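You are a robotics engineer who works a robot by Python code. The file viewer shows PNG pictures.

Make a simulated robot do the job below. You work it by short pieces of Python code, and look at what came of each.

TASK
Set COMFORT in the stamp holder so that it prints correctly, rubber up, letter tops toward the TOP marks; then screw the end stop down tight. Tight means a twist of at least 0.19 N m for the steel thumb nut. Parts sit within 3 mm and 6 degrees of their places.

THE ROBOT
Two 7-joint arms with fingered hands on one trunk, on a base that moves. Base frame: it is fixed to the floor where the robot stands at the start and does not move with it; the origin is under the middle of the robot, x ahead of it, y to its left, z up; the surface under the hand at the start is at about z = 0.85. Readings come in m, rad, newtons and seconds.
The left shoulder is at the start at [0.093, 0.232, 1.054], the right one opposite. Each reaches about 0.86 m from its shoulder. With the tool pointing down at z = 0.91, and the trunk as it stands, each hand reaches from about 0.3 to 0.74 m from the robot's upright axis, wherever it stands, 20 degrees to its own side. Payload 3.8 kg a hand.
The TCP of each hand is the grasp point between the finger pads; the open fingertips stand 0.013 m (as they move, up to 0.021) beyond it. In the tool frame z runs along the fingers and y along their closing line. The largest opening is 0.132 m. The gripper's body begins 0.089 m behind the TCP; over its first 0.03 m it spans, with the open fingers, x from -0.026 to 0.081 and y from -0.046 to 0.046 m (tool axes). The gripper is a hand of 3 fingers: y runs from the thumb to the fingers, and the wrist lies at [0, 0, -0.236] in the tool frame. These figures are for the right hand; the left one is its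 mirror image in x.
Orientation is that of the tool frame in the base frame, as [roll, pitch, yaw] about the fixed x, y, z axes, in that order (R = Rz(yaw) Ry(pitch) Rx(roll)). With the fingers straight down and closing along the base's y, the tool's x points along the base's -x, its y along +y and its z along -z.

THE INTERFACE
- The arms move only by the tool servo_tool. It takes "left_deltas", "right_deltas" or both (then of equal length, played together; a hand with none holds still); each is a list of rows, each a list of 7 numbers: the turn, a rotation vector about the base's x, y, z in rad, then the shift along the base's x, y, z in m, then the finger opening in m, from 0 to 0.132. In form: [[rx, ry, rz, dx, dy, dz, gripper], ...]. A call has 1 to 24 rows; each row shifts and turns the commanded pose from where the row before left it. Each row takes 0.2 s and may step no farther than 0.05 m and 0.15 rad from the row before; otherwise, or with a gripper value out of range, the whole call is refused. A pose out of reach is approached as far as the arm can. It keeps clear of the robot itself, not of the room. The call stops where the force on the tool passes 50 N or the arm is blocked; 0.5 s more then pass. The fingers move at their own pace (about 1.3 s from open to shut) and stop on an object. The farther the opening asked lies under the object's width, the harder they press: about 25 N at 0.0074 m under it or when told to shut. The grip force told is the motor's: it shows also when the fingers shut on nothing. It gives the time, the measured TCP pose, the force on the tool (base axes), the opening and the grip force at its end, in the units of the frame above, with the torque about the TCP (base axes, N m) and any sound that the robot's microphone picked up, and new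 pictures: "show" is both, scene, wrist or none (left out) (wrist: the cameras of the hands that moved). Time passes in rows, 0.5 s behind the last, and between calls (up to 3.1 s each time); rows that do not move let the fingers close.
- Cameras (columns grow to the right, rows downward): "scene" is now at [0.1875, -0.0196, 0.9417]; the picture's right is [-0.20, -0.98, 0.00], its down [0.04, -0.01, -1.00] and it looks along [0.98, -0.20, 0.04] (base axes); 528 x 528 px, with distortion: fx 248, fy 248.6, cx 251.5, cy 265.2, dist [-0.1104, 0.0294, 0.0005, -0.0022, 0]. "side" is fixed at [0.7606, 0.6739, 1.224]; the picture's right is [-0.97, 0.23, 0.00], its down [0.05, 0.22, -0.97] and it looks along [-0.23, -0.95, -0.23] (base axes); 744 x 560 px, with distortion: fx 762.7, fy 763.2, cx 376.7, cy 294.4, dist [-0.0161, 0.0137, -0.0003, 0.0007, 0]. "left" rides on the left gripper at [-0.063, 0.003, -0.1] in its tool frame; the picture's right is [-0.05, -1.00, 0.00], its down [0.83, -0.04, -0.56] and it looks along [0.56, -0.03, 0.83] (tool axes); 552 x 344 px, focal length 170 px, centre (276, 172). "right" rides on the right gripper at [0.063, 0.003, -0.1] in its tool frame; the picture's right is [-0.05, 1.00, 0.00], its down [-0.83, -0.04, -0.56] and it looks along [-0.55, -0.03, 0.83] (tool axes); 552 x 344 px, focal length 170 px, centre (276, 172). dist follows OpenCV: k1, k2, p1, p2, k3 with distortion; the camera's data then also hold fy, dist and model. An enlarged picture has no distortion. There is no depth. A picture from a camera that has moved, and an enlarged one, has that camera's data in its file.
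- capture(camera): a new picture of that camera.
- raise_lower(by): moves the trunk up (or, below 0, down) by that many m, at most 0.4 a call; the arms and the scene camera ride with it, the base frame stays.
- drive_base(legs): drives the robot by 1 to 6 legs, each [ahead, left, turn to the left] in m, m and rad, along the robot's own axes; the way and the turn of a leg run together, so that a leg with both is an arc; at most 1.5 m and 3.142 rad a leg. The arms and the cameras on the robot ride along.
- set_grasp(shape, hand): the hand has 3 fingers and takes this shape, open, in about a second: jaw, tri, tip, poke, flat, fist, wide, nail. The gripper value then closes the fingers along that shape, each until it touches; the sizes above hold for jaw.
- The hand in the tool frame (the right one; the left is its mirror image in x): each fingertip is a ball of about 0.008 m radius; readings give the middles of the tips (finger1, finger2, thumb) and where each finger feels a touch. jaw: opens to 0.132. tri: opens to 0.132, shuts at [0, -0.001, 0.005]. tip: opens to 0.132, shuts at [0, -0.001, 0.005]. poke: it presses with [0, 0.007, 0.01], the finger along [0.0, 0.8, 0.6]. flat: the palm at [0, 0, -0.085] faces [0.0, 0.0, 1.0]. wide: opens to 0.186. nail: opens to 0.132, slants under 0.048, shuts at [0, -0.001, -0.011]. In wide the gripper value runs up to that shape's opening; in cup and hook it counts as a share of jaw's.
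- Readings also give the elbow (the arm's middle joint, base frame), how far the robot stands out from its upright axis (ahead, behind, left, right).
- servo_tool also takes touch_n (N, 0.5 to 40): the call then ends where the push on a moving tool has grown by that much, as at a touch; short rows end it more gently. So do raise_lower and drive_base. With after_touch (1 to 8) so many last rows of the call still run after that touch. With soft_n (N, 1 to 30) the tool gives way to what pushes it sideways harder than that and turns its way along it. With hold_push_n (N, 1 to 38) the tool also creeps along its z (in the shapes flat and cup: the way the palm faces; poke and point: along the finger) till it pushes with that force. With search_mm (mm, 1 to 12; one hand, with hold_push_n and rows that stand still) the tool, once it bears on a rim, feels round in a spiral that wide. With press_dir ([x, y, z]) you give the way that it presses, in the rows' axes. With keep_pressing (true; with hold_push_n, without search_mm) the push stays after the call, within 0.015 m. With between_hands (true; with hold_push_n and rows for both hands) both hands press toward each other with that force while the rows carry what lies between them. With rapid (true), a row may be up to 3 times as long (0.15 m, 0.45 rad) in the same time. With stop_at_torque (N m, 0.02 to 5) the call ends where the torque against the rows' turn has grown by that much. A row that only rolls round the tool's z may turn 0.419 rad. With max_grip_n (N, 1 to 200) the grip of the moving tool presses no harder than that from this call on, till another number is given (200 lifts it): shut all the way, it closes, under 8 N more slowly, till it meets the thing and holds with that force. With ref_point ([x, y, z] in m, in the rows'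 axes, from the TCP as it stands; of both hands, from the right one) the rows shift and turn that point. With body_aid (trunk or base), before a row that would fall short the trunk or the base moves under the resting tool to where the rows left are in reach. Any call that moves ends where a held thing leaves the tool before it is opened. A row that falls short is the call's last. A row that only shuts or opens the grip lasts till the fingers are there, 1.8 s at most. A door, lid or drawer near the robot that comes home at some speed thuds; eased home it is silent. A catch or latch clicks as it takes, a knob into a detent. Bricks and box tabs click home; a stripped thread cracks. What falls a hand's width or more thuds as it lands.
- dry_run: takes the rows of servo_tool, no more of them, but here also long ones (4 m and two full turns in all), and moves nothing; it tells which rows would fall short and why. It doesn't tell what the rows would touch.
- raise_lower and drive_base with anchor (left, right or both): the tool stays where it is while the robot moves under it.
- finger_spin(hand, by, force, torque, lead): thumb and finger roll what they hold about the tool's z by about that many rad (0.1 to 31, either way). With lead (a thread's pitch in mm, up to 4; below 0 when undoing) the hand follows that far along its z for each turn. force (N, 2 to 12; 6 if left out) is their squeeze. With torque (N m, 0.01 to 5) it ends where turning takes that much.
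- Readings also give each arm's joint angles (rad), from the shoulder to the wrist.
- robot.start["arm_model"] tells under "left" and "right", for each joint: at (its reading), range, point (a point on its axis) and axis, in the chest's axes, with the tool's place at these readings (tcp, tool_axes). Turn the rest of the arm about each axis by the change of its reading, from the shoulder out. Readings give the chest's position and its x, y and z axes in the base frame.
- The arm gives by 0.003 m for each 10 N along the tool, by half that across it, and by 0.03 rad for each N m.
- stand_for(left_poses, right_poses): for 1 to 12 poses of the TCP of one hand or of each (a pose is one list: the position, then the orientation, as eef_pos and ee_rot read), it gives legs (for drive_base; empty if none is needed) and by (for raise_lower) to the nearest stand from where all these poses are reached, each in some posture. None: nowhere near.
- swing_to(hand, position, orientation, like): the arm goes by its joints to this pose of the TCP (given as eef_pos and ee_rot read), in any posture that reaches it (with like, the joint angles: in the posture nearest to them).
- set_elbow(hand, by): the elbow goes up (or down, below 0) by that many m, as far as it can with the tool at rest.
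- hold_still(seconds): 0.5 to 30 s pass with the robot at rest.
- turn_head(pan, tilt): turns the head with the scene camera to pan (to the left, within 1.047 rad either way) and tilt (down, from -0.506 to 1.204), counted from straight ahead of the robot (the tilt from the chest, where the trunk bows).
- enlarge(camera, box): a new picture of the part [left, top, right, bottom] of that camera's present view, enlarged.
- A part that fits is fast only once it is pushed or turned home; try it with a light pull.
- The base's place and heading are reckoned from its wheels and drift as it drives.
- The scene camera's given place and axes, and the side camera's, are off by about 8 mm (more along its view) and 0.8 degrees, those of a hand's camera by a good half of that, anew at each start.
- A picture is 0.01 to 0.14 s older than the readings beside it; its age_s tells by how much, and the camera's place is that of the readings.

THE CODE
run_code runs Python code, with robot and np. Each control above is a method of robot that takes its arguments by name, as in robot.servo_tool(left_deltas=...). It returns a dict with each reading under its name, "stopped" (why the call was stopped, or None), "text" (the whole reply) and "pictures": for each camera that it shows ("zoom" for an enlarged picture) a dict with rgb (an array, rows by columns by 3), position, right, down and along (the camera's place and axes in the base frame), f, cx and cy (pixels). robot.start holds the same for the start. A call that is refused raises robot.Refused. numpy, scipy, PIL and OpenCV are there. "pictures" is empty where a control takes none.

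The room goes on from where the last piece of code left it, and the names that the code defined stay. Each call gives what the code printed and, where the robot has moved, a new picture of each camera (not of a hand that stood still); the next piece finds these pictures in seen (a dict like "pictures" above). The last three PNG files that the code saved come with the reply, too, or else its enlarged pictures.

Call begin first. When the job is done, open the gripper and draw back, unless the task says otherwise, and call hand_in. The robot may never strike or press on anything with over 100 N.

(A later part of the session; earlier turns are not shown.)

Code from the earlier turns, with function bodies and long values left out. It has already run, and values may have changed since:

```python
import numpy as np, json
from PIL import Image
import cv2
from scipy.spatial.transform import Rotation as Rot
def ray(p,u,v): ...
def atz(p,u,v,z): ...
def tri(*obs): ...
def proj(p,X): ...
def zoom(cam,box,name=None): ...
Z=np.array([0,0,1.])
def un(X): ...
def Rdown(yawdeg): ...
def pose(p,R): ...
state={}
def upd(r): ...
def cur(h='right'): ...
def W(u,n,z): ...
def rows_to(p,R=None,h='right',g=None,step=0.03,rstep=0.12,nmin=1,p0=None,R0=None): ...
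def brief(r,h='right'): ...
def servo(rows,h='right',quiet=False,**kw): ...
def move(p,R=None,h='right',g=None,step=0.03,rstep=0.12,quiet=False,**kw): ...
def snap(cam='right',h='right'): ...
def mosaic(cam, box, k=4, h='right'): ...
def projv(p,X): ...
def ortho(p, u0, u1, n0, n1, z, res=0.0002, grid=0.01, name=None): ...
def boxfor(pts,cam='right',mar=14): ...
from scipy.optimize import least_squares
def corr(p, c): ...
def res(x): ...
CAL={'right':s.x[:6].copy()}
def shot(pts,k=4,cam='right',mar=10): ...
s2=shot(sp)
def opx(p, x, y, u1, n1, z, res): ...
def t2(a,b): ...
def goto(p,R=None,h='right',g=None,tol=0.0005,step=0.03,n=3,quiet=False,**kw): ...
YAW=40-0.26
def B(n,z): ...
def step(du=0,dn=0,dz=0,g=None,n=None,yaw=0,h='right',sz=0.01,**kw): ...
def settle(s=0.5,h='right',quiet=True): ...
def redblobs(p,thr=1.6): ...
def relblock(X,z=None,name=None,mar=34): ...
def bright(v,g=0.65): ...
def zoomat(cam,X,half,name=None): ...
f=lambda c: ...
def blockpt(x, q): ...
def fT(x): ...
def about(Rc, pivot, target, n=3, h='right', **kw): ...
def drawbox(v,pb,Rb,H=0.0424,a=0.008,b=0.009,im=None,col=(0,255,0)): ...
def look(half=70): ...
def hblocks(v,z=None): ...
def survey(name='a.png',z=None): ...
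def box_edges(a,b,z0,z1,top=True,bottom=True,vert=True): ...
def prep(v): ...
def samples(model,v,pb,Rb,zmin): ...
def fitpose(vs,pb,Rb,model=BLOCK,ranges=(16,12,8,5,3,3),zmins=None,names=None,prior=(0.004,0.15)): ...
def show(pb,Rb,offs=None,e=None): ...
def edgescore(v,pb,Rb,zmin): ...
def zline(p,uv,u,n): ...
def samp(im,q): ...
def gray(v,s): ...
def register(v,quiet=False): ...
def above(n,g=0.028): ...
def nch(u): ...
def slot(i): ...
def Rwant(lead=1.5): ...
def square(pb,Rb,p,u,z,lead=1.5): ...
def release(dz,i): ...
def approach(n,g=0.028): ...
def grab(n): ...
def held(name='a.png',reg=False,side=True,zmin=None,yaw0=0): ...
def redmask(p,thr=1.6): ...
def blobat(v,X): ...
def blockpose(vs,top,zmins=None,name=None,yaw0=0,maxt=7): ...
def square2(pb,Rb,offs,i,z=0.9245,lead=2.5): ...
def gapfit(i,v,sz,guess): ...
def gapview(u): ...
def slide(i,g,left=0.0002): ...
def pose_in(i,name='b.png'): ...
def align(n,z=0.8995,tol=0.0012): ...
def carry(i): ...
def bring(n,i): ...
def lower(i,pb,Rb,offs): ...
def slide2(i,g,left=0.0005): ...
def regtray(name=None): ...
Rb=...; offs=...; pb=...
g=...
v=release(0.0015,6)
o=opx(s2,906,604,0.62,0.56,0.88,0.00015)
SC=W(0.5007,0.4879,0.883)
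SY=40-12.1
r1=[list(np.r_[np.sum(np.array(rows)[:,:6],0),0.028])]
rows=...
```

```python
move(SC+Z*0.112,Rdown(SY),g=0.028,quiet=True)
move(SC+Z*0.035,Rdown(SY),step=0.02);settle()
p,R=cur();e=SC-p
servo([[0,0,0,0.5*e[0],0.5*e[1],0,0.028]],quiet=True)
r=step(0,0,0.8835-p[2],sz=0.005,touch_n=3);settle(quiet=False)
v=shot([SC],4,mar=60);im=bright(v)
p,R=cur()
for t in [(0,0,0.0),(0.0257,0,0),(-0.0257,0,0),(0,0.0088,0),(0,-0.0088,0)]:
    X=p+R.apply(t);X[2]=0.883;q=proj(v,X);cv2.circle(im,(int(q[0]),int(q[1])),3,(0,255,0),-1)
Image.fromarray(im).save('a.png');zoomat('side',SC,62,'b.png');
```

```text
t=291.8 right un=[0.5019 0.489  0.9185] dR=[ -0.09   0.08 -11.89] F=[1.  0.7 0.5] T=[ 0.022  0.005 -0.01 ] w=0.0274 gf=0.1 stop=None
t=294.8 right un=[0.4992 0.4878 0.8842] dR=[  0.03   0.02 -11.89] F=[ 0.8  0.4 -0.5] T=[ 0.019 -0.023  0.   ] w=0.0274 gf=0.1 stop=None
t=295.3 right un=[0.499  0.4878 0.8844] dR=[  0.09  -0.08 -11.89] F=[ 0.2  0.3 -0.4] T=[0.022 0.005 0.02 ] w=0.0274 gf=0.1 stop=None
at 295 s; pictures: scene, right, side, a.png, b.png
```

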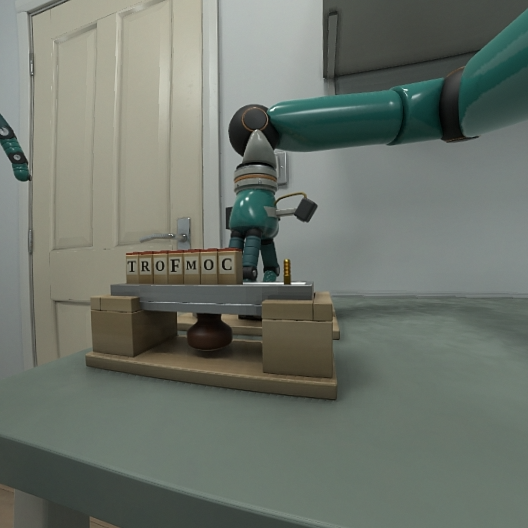

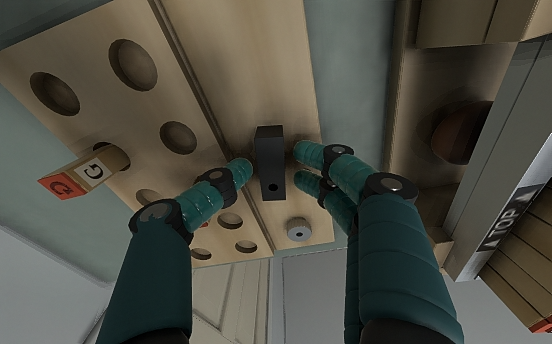

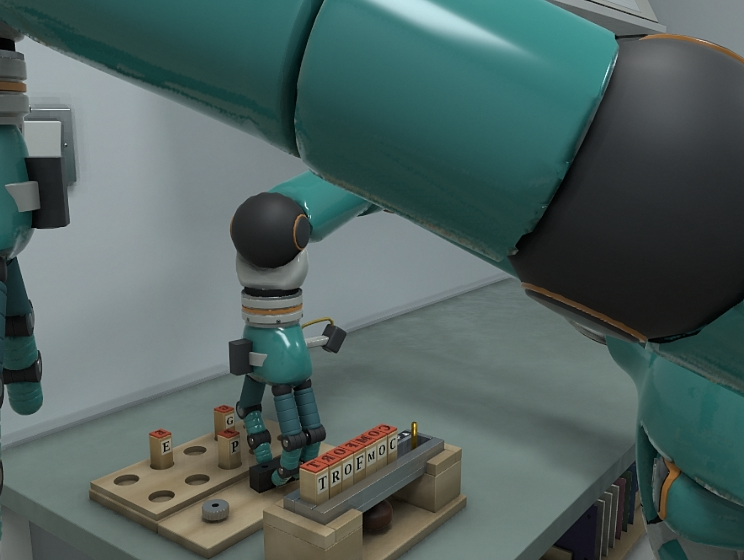

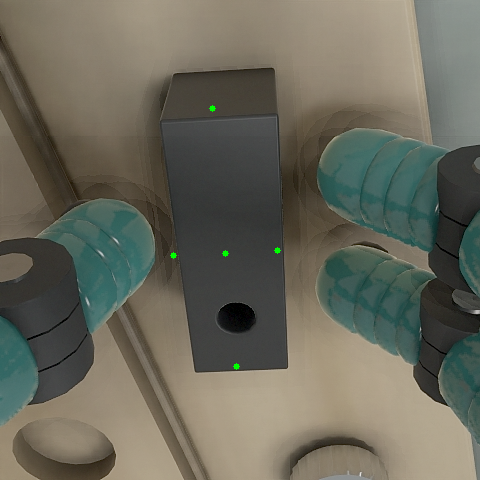

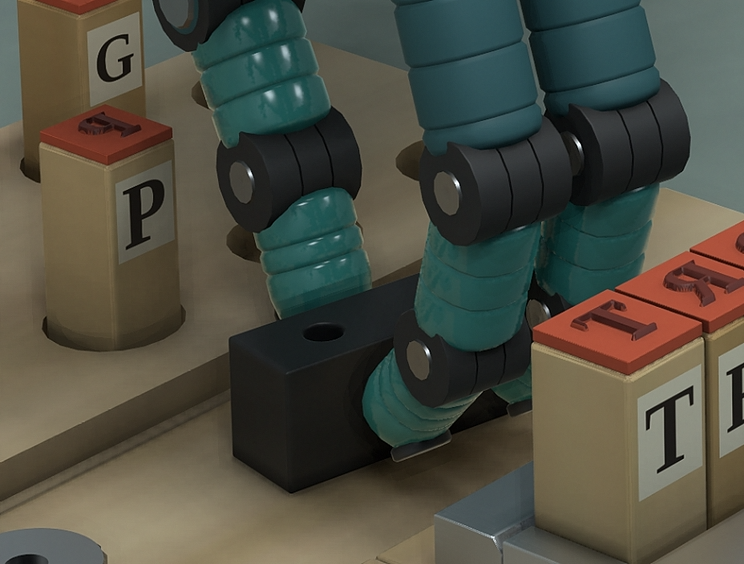

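```python
step(0.0004,-0.0006,-0.0014,quiet=True)
r=step(g=0.0,max_grip_n=10);settle();print(state['right_fingertips'],state.get('right_touch'))
zg=cur()[0][2]
step(0,0,0.02,sz=0.005,quiet=True);step(0,0,0.085,sz=0.02,quiet=True)
r=settle(1.0,quiet=False);print(state['right_fingertips'],state.get('right_touch'))
p,R=cur();vS=shot([p],6,mar=45);Image.fromarray(bright(vS)).save('a.png')
sS=corr(zoomat('side',p,62,'b.png'),CAL['side']);pS,RS=p,R
```

```text
t=296.9 right un=[0.5001 0.4863 0.8822] dR=[  0.    -0.07 -11.95] F=[0.2 0.3 0.5] T=[-0.029 -0.012 -0.01 ] w=0.0141 gf=9.5 stop=None
[[0.0124, 0.0152, 0.0052], [-0.0118, 0.0137, 0.0045], [-0.0001, -0.0165, 0.0031]] [[0.0114, 0.0093, 0.0056], [-0.0112, 0.0092, 0.0056], [-0.0001, -0.0089, 0.0042]]
t=301.1 right un=[0.5001 0.4875 0.9875] dR=[ -0.27   0.03 -12.06] F=[ 0.3 -0.7 -0.1] T=[-0.006  0.008  0.03 ] w=0.0143 gf=10.0 stop=None
[[0.0124, 0.0152, 0.0052], [-0.0118, 0.0137, 0.0045], [-0.0001, -0.0165, 0.0031]] [[0.0123, 0.0093, 0.0057], [-0.0114, 0.0098, 0.0049], [0.0005, -0.0089, 0.004]]
at 301 s; pictures: scene, right, side, a.png, b.png
```

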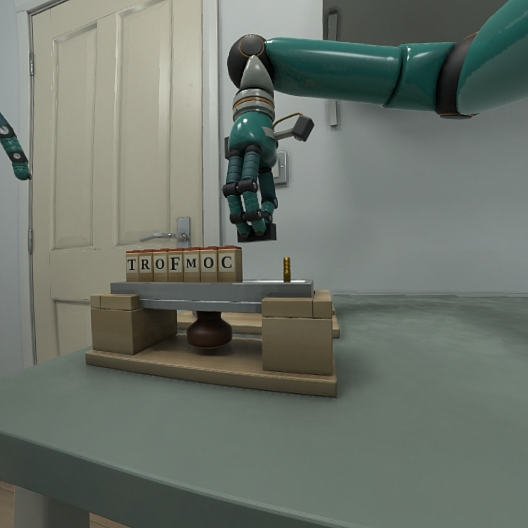

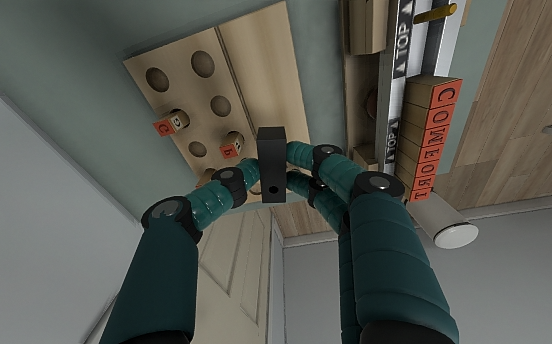

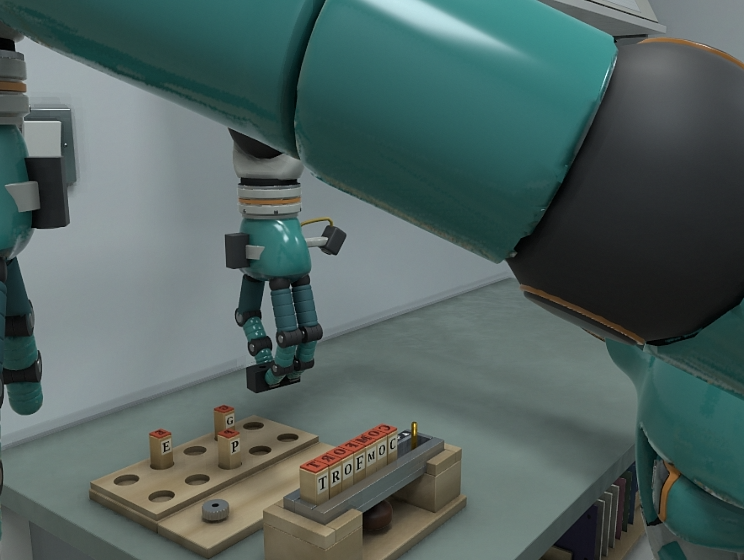

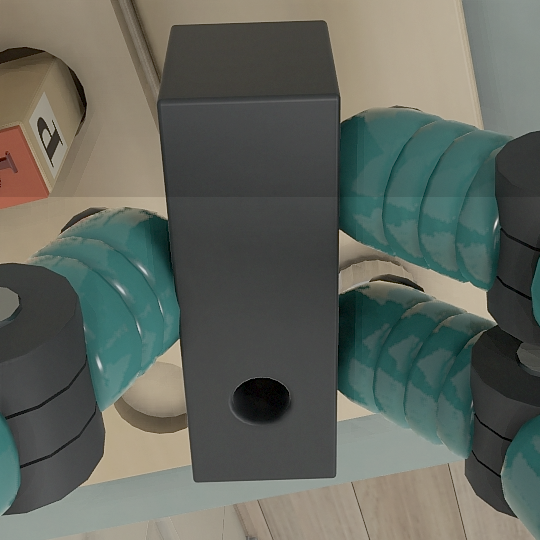

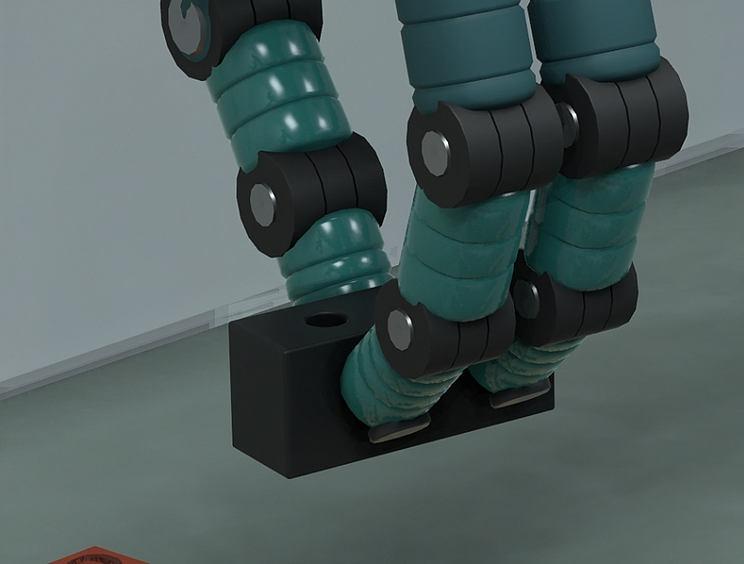

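```python
SL,SW,SH=0.0513,0.0176,0.021
# stop axes = tool axes at the grip: x toward the long end, y toward the fingers, z down; origin at the top centre
def fS(x,v,p,R,o):
    Rs=R*Rot.from_rotvec(x[3:6]);c=p+R.apply(x[:3])
    return np.concatenate([proj(v,c+Rs.apply(q))-uv for uv,q in o])
oS=[((158,99),(SL/2,-SW/2,0)),((340,95),(SL/2,SW/2,0)),((336,478),(-SL/2,SW/2,0)),((193,483),(-SL/2,-SW/2,0)),((172,26),(SL/2,-SW/2,SH)),((326,20),(SL/2,SW/2,SH))]
s=least_squares(fS,np.zeros(6),args=(vS,pS,RS,oS),x_scale=1e-3);xS=s.x;print(xS[:3]*1000,np.degrees(xS[3:]),s.fun.round(1))
Rs=RS*Rot.from_rotvec(xS[3:]);c=pS+RS.apply(xS[:3]);o_,d_=ray(vS,261,401);nz=Rs.apply([0,0,1]);hx=o_+d_*((c-o_)@nz)/(d_@nz);print('hole in stop',Rs.inv().apply(hx-c)*1000)
HOLE=np.array([Rs.inv().apply(hx-c)[0],0,0])
def stoppose():
    p,R=cur();return p+R.apply(xS[:3]),R*Rot.from_rotvec(xS[3:])
def drawstop(v,c,Rs,im=None):
    if im is None: im=bright(v)
    P=[c+Rs.apply((i*SL/2,j*SW/2,k*SH)) for k in(0,1) for i,j in((-1,-1),(1,-1),(1,1),(-1,1))]
    for x in P+[c+Rs.apply(HOLE),c+Rs.apply(HOLE+[0,0,SH])]:
        q=proj(v,x);cv2.circle(im,tuple(np.round(q*16).astype(int)),24,(0,255,0),-1,cv2.LINE_AA,4)
    return im
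STUD=W(0.4410,0.3581,0.941)
Rfin=Rdown(YAW-180)*Rot.from_rotvec(xS[3:]).inv()
def tcp_for_hole(X): return X-Rdown(YAW-180).apply(HOLE+[0,0,SH])-Rfin.apply(xS[:3])
move(W(0.49,0.47,0.995),Rdown(-55),quiet=True)
move(W(0.47,0.44,0.995),Rfin,quiet=True)
move(tcp_for_hole(STUD+W(-0.002,0,0.032)),Rfin,step=0.015,quiet=True)
move(tcp_for_hole(STUD+W(-0.002,0,0.014)),Rfin,step=0.01);settle()
def stopview():
    c,Rs=stoppose();print('hole bottom',(un(c+Rs.apply(HOLE+[0,0,SH]))*1000).round(1),'rot',np.degrees(un((Rs*Rdown(YAW-180).inv()).as_rotvec())).round(1))
    v=shot([c],5,mar=52);sz=corr(zoomat('side',W(0.45,0.358,0.945),62),CAL['side']);sc=zoomat('scene',W(0.452,0.358,0.943),50)
    Image.fromarray(drawstop(v,c,Rs)).save('a.png');Image.fromarray(drawstop(sz,c,Rs)).save('b.png');Image.fromarray(bright(sc,0.8)).save('c.png')
    return v,sz,sc
v,sz,sc=stopview()
```

```text
[-0.7013  0.8563 -1.0858] [1.4972 0.5455 2.0369] [ 0.2  0.7 -0.2 -0.8 -1.2  0.4  1.2 -0.  -0.3 -0.8  0.2  0.6]
hole in stop [-12.6856  -0.0475   0.    ]
t=309.6 right un=[0.4534 0.3576 0.9755] dR=[   1.11   -1.82 -177.87] F=[ 0.6 -0.7 -1.2] T=[0.008 0.006 0.   ] w=0.0146 gf=10.0 stop=None
hole bottom [440.3 358.6 955.2] rot [0.  0.3 0.5]
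at 310 s; pictures: scene, right, side, a.png, b.png, c.png
```

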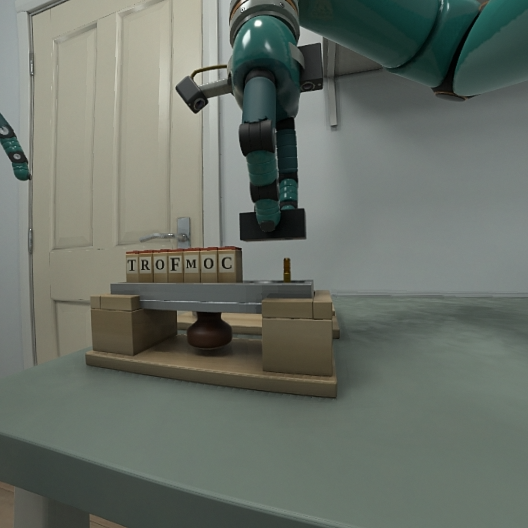

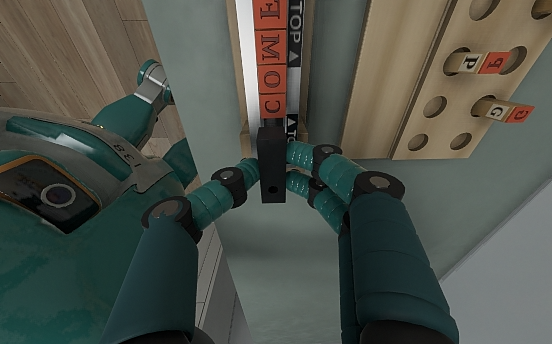

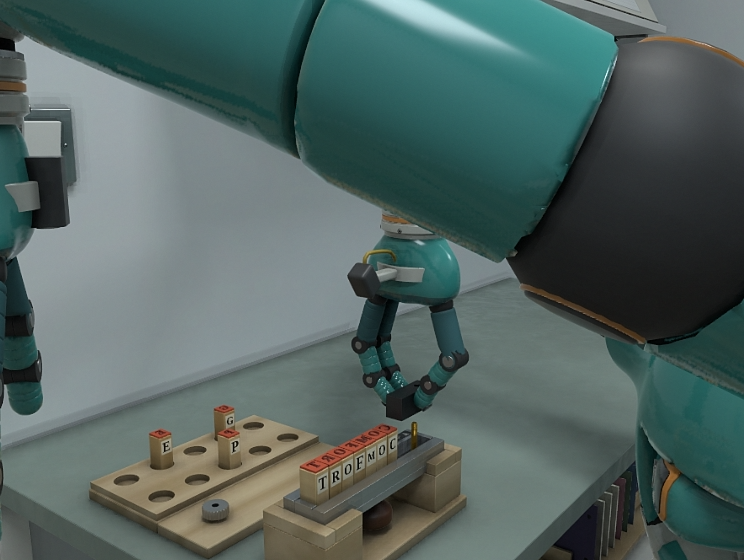

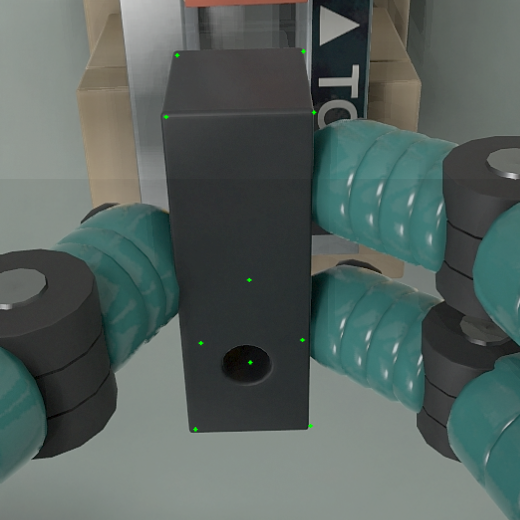

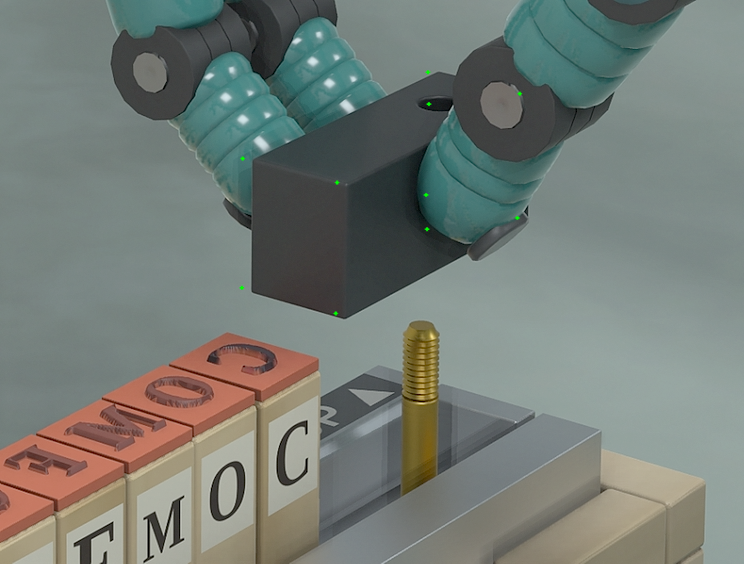

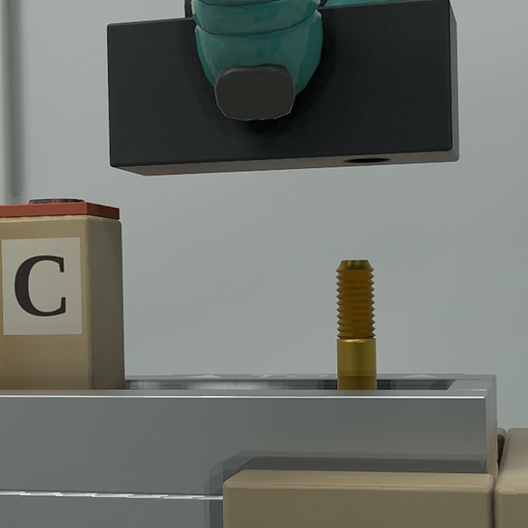

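```python
r=step(0.0012,0.0003,-0.0105,sz=0.003,touch_n=2.5);settle()
v,sz,sc=stopview()
```

```text
t=311.2 right un=[0.4541 0.3588 0.966 ] dR=[   1.23   -1.95 -177.7 ] F=[ 0.4  0.1 -0.5] T=[ 0.008  0.006 -0.03 ] w=0.0146 gf=10.1 stop=None
hole bottom [440.9 359.5 946.2] rot [0.  0.3 0.5]
at 312 s; pictures: scene, right, side, a.png, b.png, c.png
```

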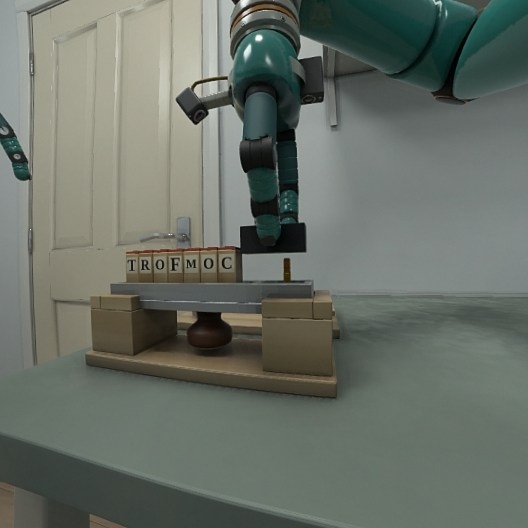

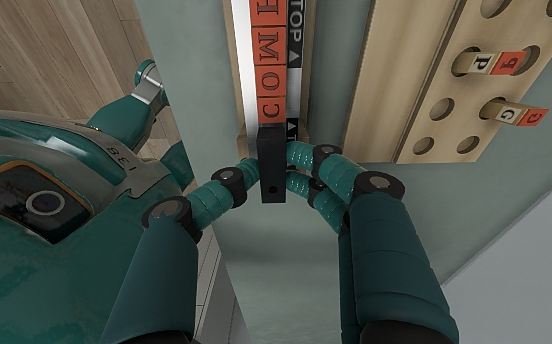

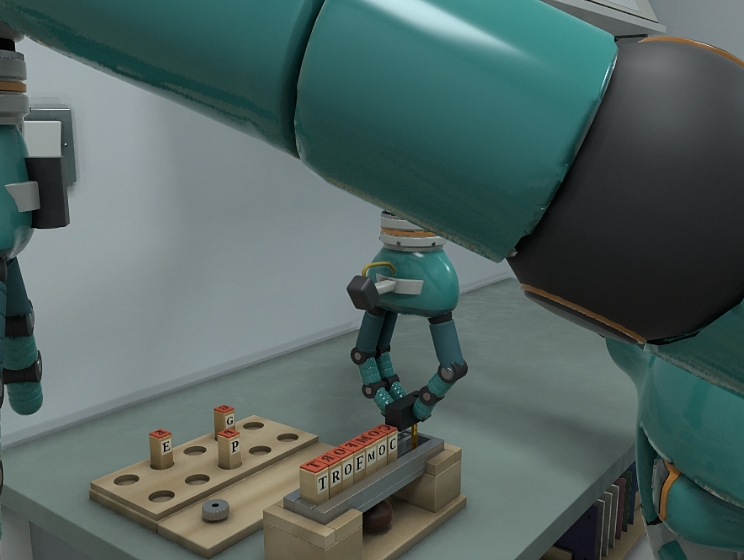

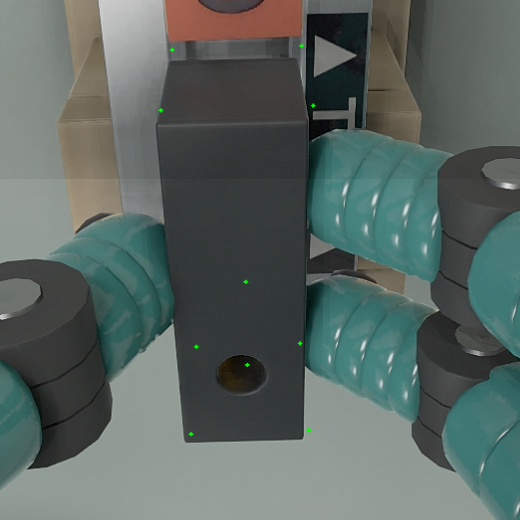

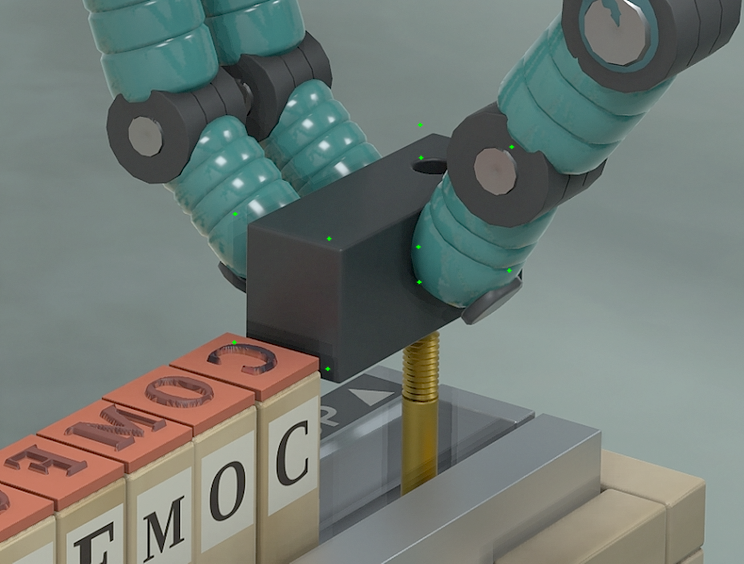

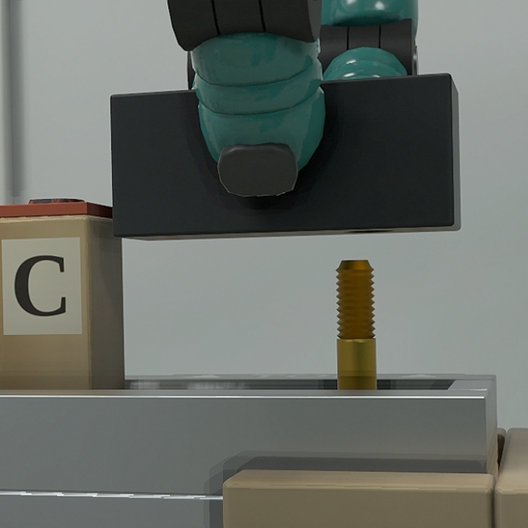

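```python
r=step(0.0016,0,0,sz=0.001,touch_n=2.5);settle(1.0)
def two(X,half=44,name='a.png'):
    sz=corr(zoomat('side',X,62),CAL['side']);sc=zoomat('scene',X,half)
    Image.fromarray(np.hstack([bright(sz,0.7)[18:546,100:644],bright(sc,0.7)])).save(name);return sz,sc
sz,sc=two(W(0.452,0.358,0.943),50)
```

```text
t=312.4 right un=[0.4549 0.3579 0.9651] dR=[   1.23   -1.95 -177.7 ] F=[-0.7 -0.1  0.1] T=[-0.022 -0.005  0.   ] w=0.0146 gf=9.9 stop=None
at 313 s; pictures: scene, side, a.png
```

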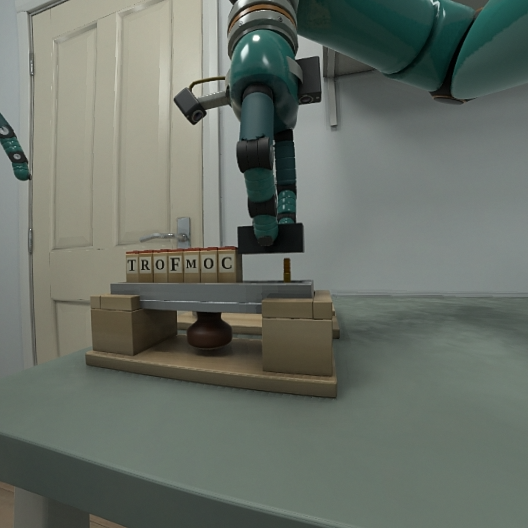

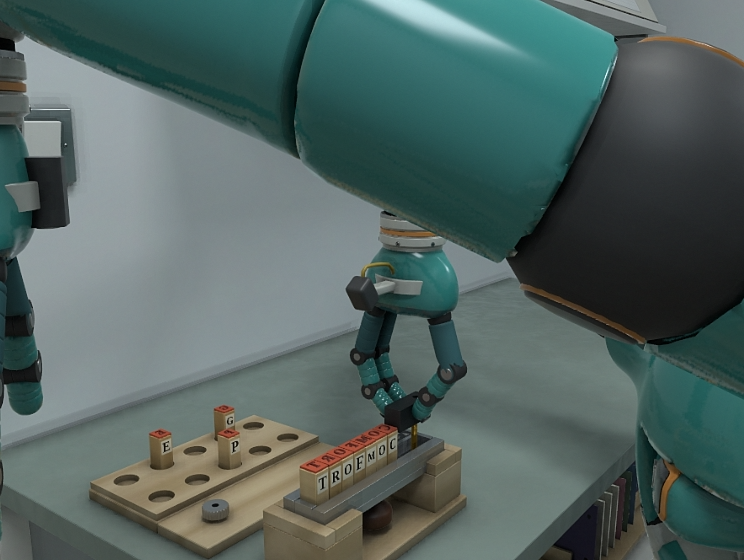

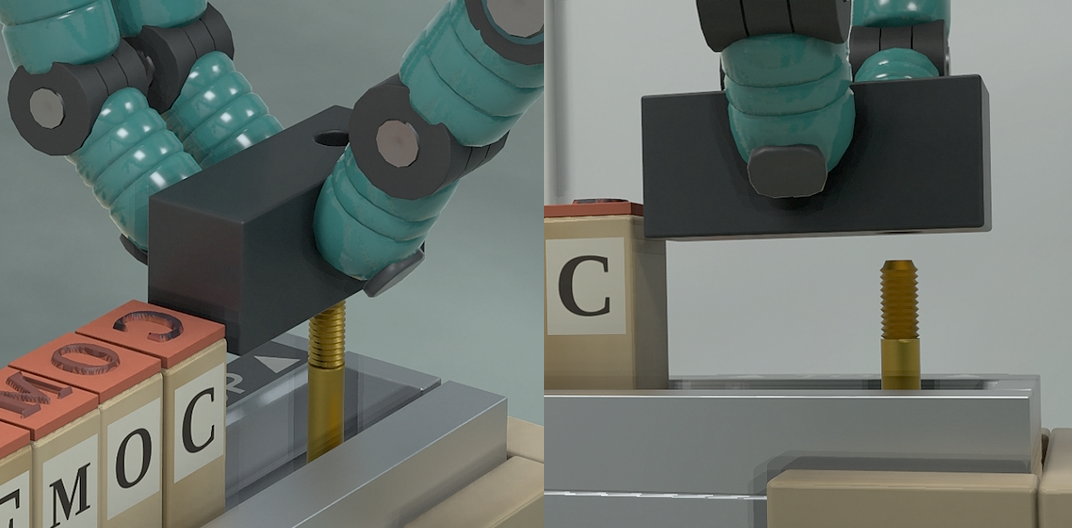

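```python
r=step(0,0.0002,-0.014,sz=0.002,touch_n=3);settle(quiet=False)
if not r['stopped']:
    r=step(0,0,-0.018,sz=0.002,touch_n=3);settle(quiet=False)
sz,sc=two(W(0.452,0.358,0.935),50)
```

```text
t=315.3 right un=[0.4558 0.3578 0.9504] dR=[   1.23   -1.95 -177.7 ] F=[ 0.3 -0.1  0.4] T=[0. 0. 0.] w=0.0146 gf=10.2 stop=None
t=315.8 right un=[0.4558 0.3578 0.9502] dR=[   1.23   -1.95 -177.7 ] F=[ 0.7 -1.  -0.4] T=[ 0.006 -0.008  0.   ] w=0.0146 gf=10.1 stop=None
t=317.0 right un=[0.4554 0.3581 0.9482] dR=[   1.23   -1.95 -177.7 ] F=[-0.2 -0.1  0.7] T=[-0.009 -0.021  0.03 ] w=0.0152 gf=9.6 stop=stopped in row 4 (right hand): the force on the tool changed by as much as was asked; the commanded pose now lies on the row's line, as far along as the tool got
t=317.5 right un=[0.4552 0.3582 0.948 ] dR=[   1.23   -1.95 -177.7 ] F=[-0.1  0.7  0.4] T=[ 0.006 -0.008 -0.01 ] w=0.0145 gf=9.9 stop=None
at 318 s; pictures: scene, right, side, a.png
```

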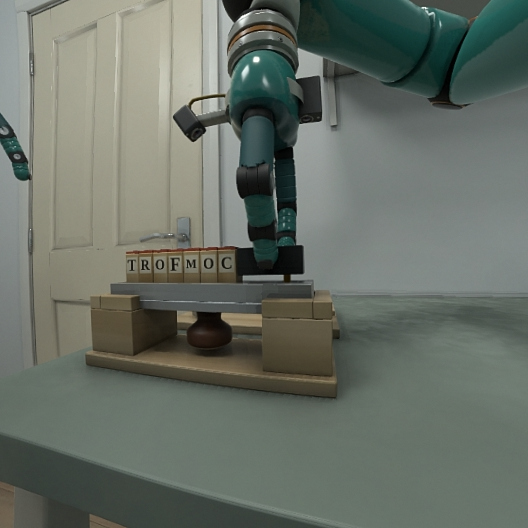

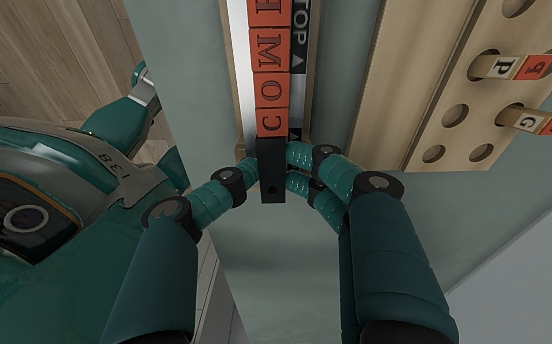

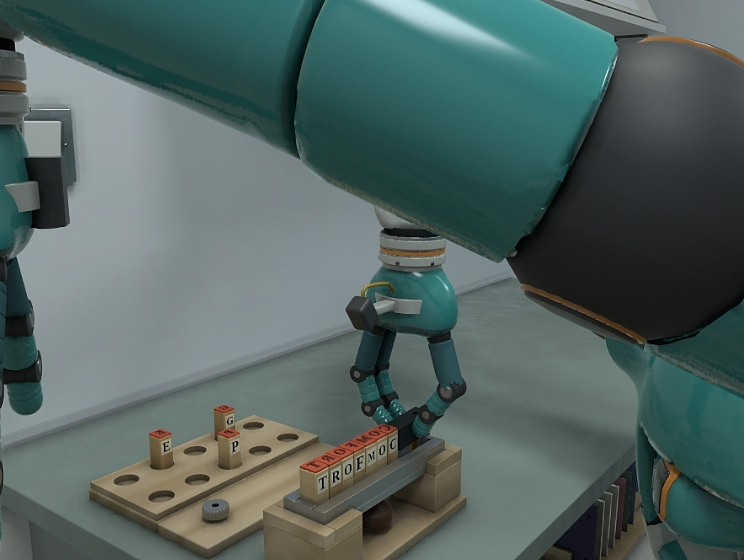

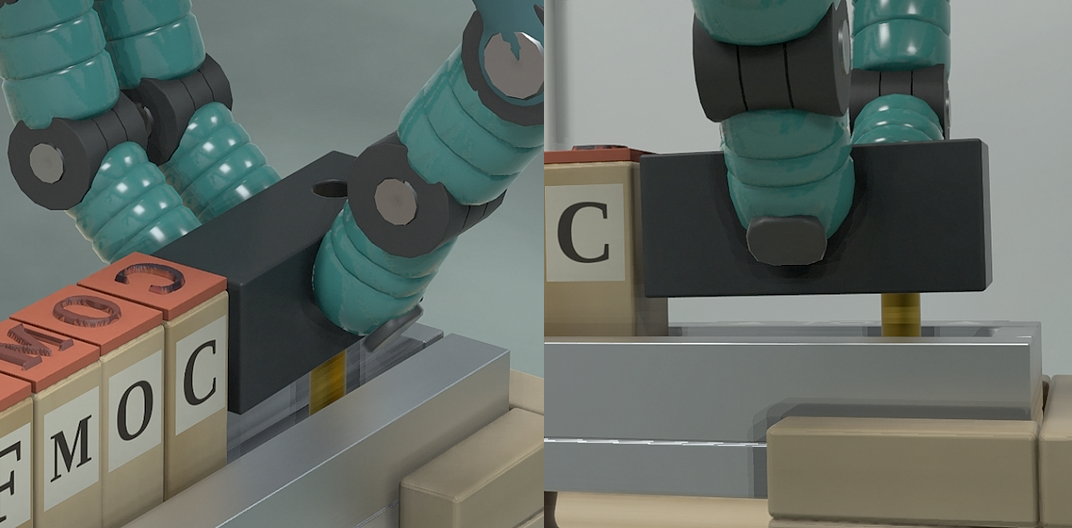

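```python
for k in range(4):
    r=step(0,0,-0.0025,sz=0.0013,touch_n=5);settle(quiet=False)
    if r['stopped']: break
sz,sc=two(W(0.452,0.358,0.93),50)
```

```text
t=318.2 right un=[0.4544 0.3587 0.9459] dR=[   1.11   -1.81 -177.7 ] F=[ 0.2 -0.7  0.4] T=[-0.006  0.008  0.01 ] w=0.0142 gf=10.4 stop=None
t=318.7 right un=[0.4544 0.3588 0.9459] dR=[   1.11   -1.81 -177.7 ] F=[ 1.2 -0.4  0.2] T=[0.002 0.028 0.   ] w=0.0142 gf=10.6 stop=None
t=319.5 right un=[0.4555 0.3584 0.9441] dR=[   1.23   -1.95 -177.7 ] F=[ 0.2 -0.4  0.3] T=[ 0.008  0.006 -0.01 ] w=0.0142 gf=10.2 stop=None
t=320.0 right un=[0.4554 0.3584 0.9441] dR=[   1.23   -1.95 -177.7 ] F=[-0.5  0.3  0. ] T=[0.   0.   0.01] w=0.0131 gf=10.1 stop=None
t=320.8 right un=[0.4556 0.3581 0.9419] dR=[   1.05   -1.75 -177.76] F=[-0.3  0.3  0.1] T=[-0.002 -0.028 -0.05 ] w=0.0131 gf=9.9 stop=None
t=321.3 right un=[0.4556 0.3581 0.9418] dR=[   1.18   -1.75 -177.7 ] F=[ 0.4  0.7 -0.8] T=[ 0.    0.   -0.01] w=0.0131 gf=10.2 stop=None
t=322.1 right un=[0.4562 0.3588 0.9387] dR=[   1.35   -1.96 -177.81] F=[ 0.   0.  -0.4] T=[-0.021  0.009 -0.02 ] w=0.0131 gf=9.5 stop=None
t=322.6 right un=[0.4563 0.3587 0.9387] dR=[   1.35   -1.96 -177.81] F=[0.4 1.  0.3] T=[0.008 0.006 0.   ] w=0.0137 gf=9.7 stop=None
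at 323 s; pictures: scene, right, side, a.png
```

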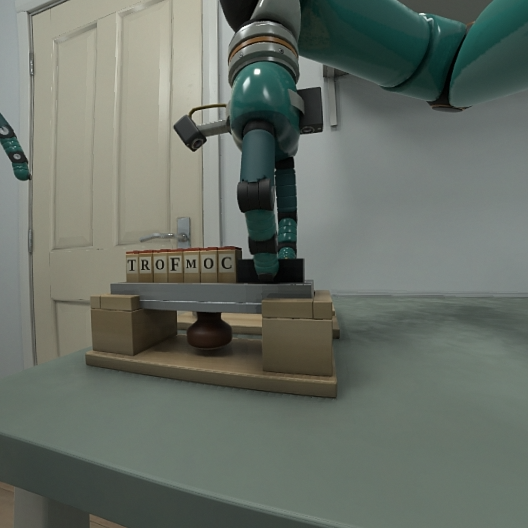

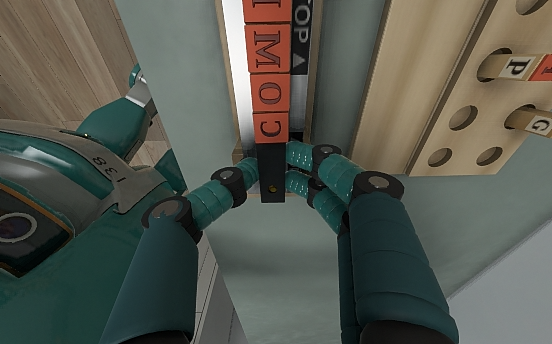

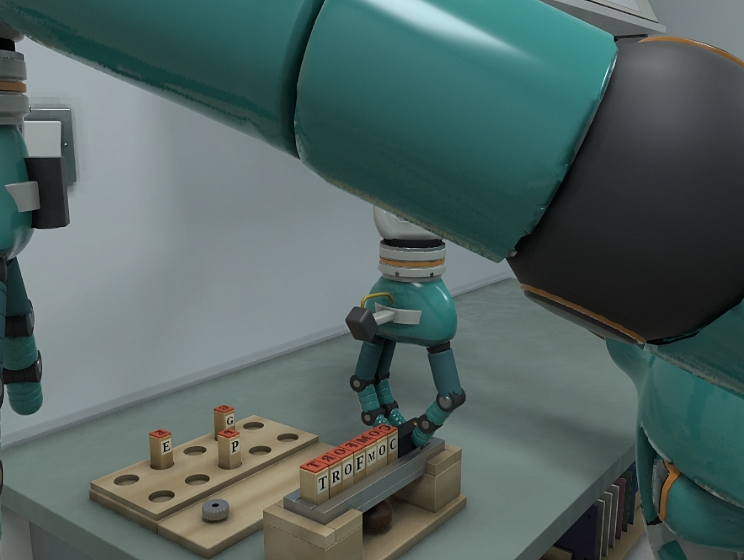

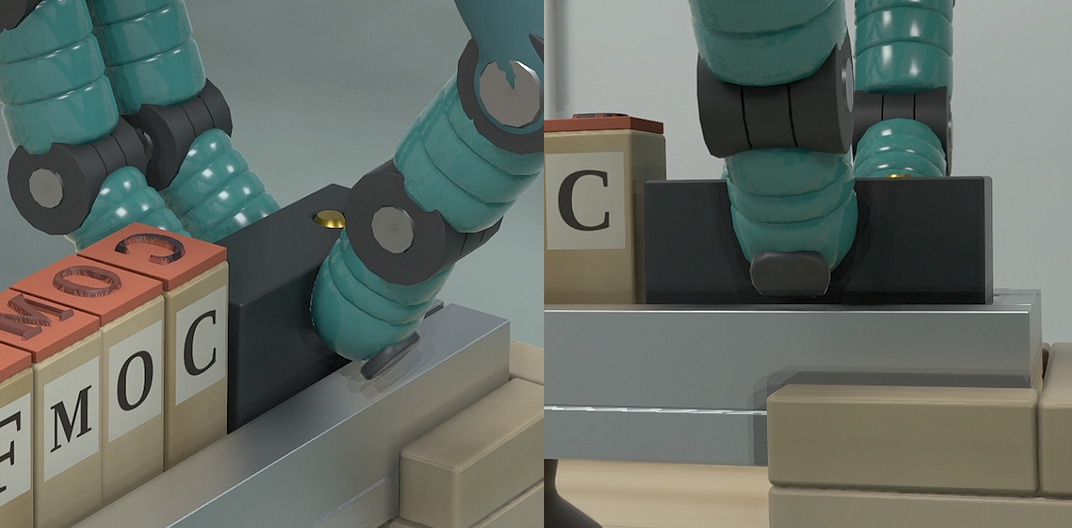

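```python
r=step(0,0,-0.005,sz=0.001,touch_n=3);settle(quiet=False)
r=step(0,0,0.0006,quiet=True)
r=step(g=0.0185,n=3);print([l for l in r['text'].split('\n') if 'sound' in l or 'heard' in l])
r=step(g=0.026,n=1);settle()
sz,sc=two(W(0.452,0.358,0.93),50)
```

```text
t=323.9 right un=[0.4553 0.3591 0.9369] dR=[   1.24   -1.82 -177.81] F=[ 0.2 -0.1  0.3] T=[-0.019  0.023 -0.02 ] w=0.014 gf=10.3 stop=stopped in row 4 (right hand): the force on the tool changed by as much as was asked; the commanded pose now lies on the row's line, as far along as the tool got
t=324.4 right un=[0.4553 0.3591 0.9369] dR=[   1.24   -1.82 -177.81] F=[-1.1  0.7 -0.9] T=[-0.002 -0.028 -0.03 ] w=0.014 gf=10.0 stop=None
t=326.1 right un=[0.4546 0.3581 0.9386] dR=[   1.11   -1.81 -177.59] F=[-0.4  0.5 -0.5] T=[ 0.021 -0.009  0.   ] w=0.0174 gf=0.0 stop=None
[]
t=326.7 right un=[0.4546 0.3581 0.9386] dR=[   1.11   -1.81 -177.59] F=[ 0.4 -0.7 -1.1] T=[ 0.013 -0.015 -0.05 ] w=0.0257 gf=0.1 stop=None
at 327 s; pictures: scene, right, side, a.png
```

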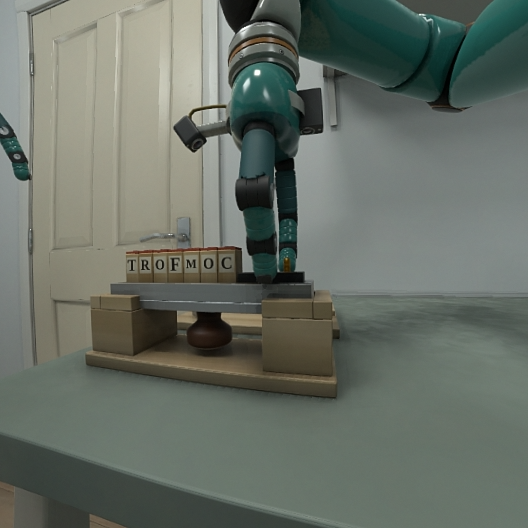

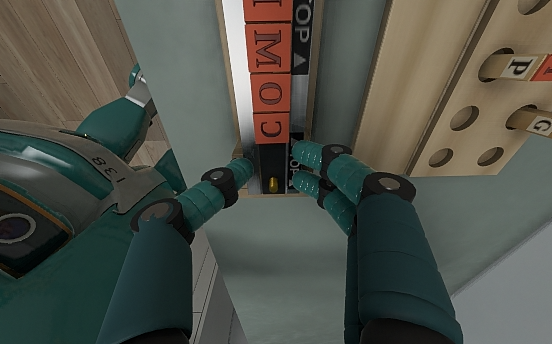

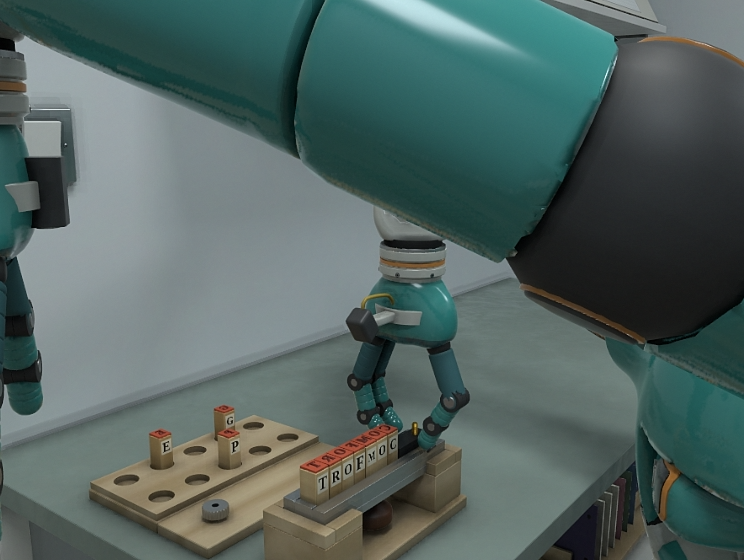

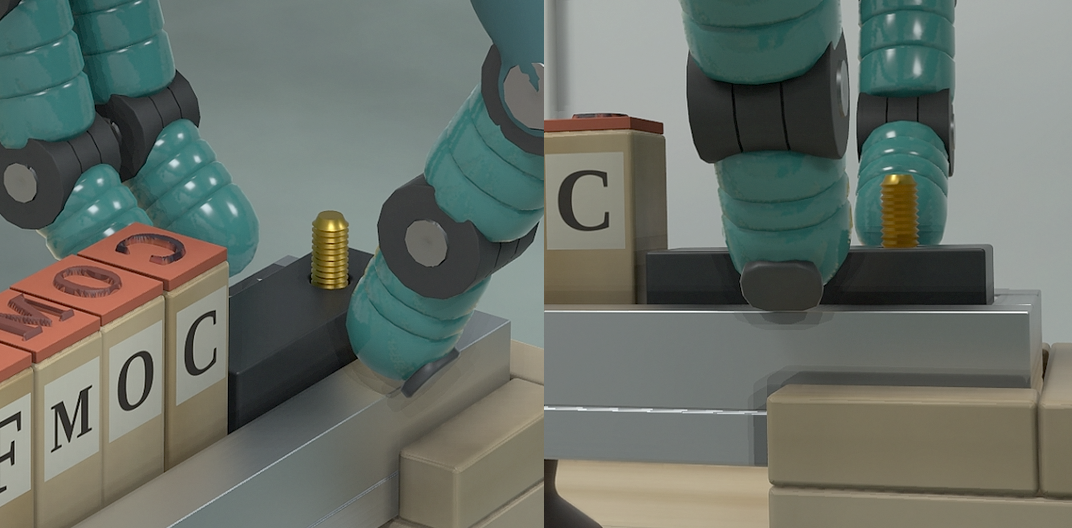

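```python
step(0,0,0.06,sz=0.01,touch_n=4,quiet=True)
move(W(0.50,0.44,1.0),Rdown(-50),quiet=True)
ims=[]
for shape,g in [('tip',0.02),('nail',0.032),('nail',0.02)]:
    if state['right_shape']!=shape: upd(robot.set_grasp(shape=shape,hand='right'))
    r=step(g=g,n=2,quiet=True);settle();print(shape,state['right_width'],state['right_fingertips'])
    p,R=cur();z=zoomat('scene',p+Z*0.012,44);ims.append(bright(z,0.7)[60:470])
    print('mm/px',1000*((p-z['position'])@z['along'])/z['f'])
Image.fromarray(np.hstack(ims)).save('a.png')
```

```text
tip 0.0206 [[0.0123, 0.018, 0.0051], [-0.0119, 0.0174, 0.0049], [0.0002, -0.0187, 0.0042]]
mm/px 0.20562845023794749
nail 0.0325 [[0.0115, 0.0235, -0.0114], [-0.0115, 0.0243, -0.0106], [0.0, -0.0254, -0.0109]]
mm/px 0.20562845023794749
nail 0.0195 [[0.0128, 0.0182, -0.0107], [-0.0126, 0.0186, -0.0103], [0.0001, -0.0195, -0.0123]]
mm/px 0.20562845023794749
at 343 s; pictures: scene, right, side, a.png
```

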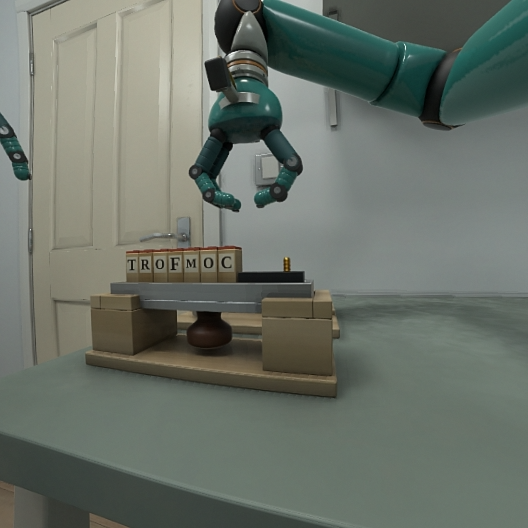

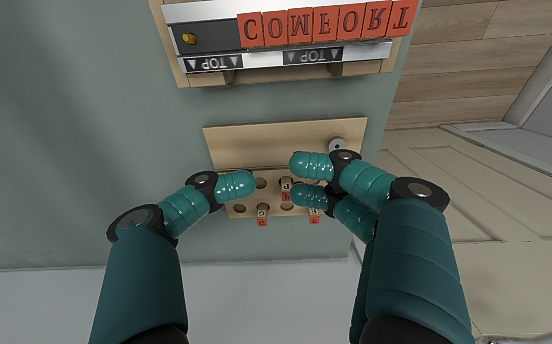

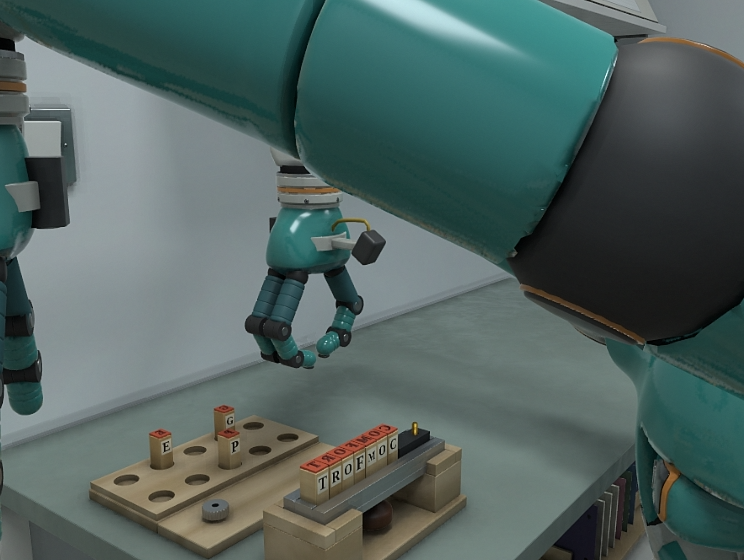

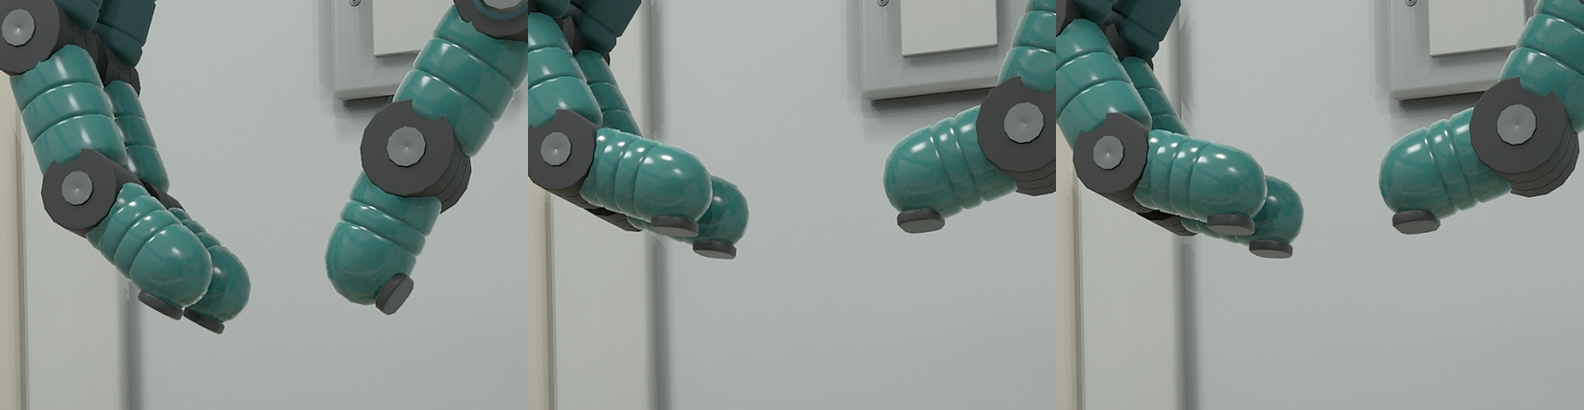

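```python
upd(robot.set_grasp(shape='tip',hand='right'));step(g=0.024,n=2,quiet=True)
print(state['right_joint angles'],state['t'])
try:
    r=upd(robot.finger_spin(hand='right',by=1.0,force=4));print('\n'.join(l for l in r['text'].split('\n') if not l.startswith('left')));print([k for k in r.keys()])
except robot.Refused as e: print('refused',e)
```

```text
[2.391, 1.473, -1.326, 2.04, 2.061, -1.742, 0.459] 346.6
t: 350.1
right_eef_pos: [0.6652, -0.0156, 0.9994]
right_ee_rot: [3.137, 0.003, 2.261]
right_contact_force: [0.5, 0.4, 0.9]
right_mean force: [0.04, 0.07, -0.09]
right_ft_torque: [-0.02, -0.01, -0.01]
right_width: 0.0
right_grip_force: 3.8
right_shape: tip
right_fingertips: [[0.0121, 0.0045, 0.0048], [-0.012, 0.0039, 0.0043], [0.0005, -0.0052, 0.0045]]
right_joint angles: [2.391, 1.473, -1.326, 2.04, 2.061, -1.742, 0.459]
right_elbow: [0.5189, -0.2675, 1.1731]
trunk travel left (down, up): [-0.339, 0.142]
robot x, y, heading: [0.2404, 0.1999, 0.005]
stands out: [0.707, 0.28, 0.312, 0.538]
chest position: [0.2891, 0.2023, 1.0392]
chest axes: [[0.8665, 0.0033, -0.4992], [-0.0038, 1.0, 0.0], [0.4992, 0.0019, 0.8665]]
head pan, tilt: [-0.6, -0.002]
fingers rolled: 0.0
strokes: 0
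stopped: the jaws are shut, and hold nothing
['stopped', 'text', 't', 'left_eef_pos', 'left_ee_rot', 'left_contact_force', 'left_mean force', 'left_ft_torque', 'left_width', 'left_grip_force', 'left_shape', 'left_fingertips', 'left_joint angles', 'left_elbow', 'right_eef_pos', 'right_ee_rot', 'right_contact_force', 'right_mean force', 'right_ft_torque', 'right_width', 'right_grip_force', 'right_shape', 'right_fingertips', 'right_joint angles', 'right_elbow', 'trunk travel left (down, up)', 'robot x, y, heading', 'stands out', 'chest position', 'chest axes', 'head pan, tilt', 'fingers rolled', 'strokes', 'pictures']
at 350 s; pictures: scene, right, side
```

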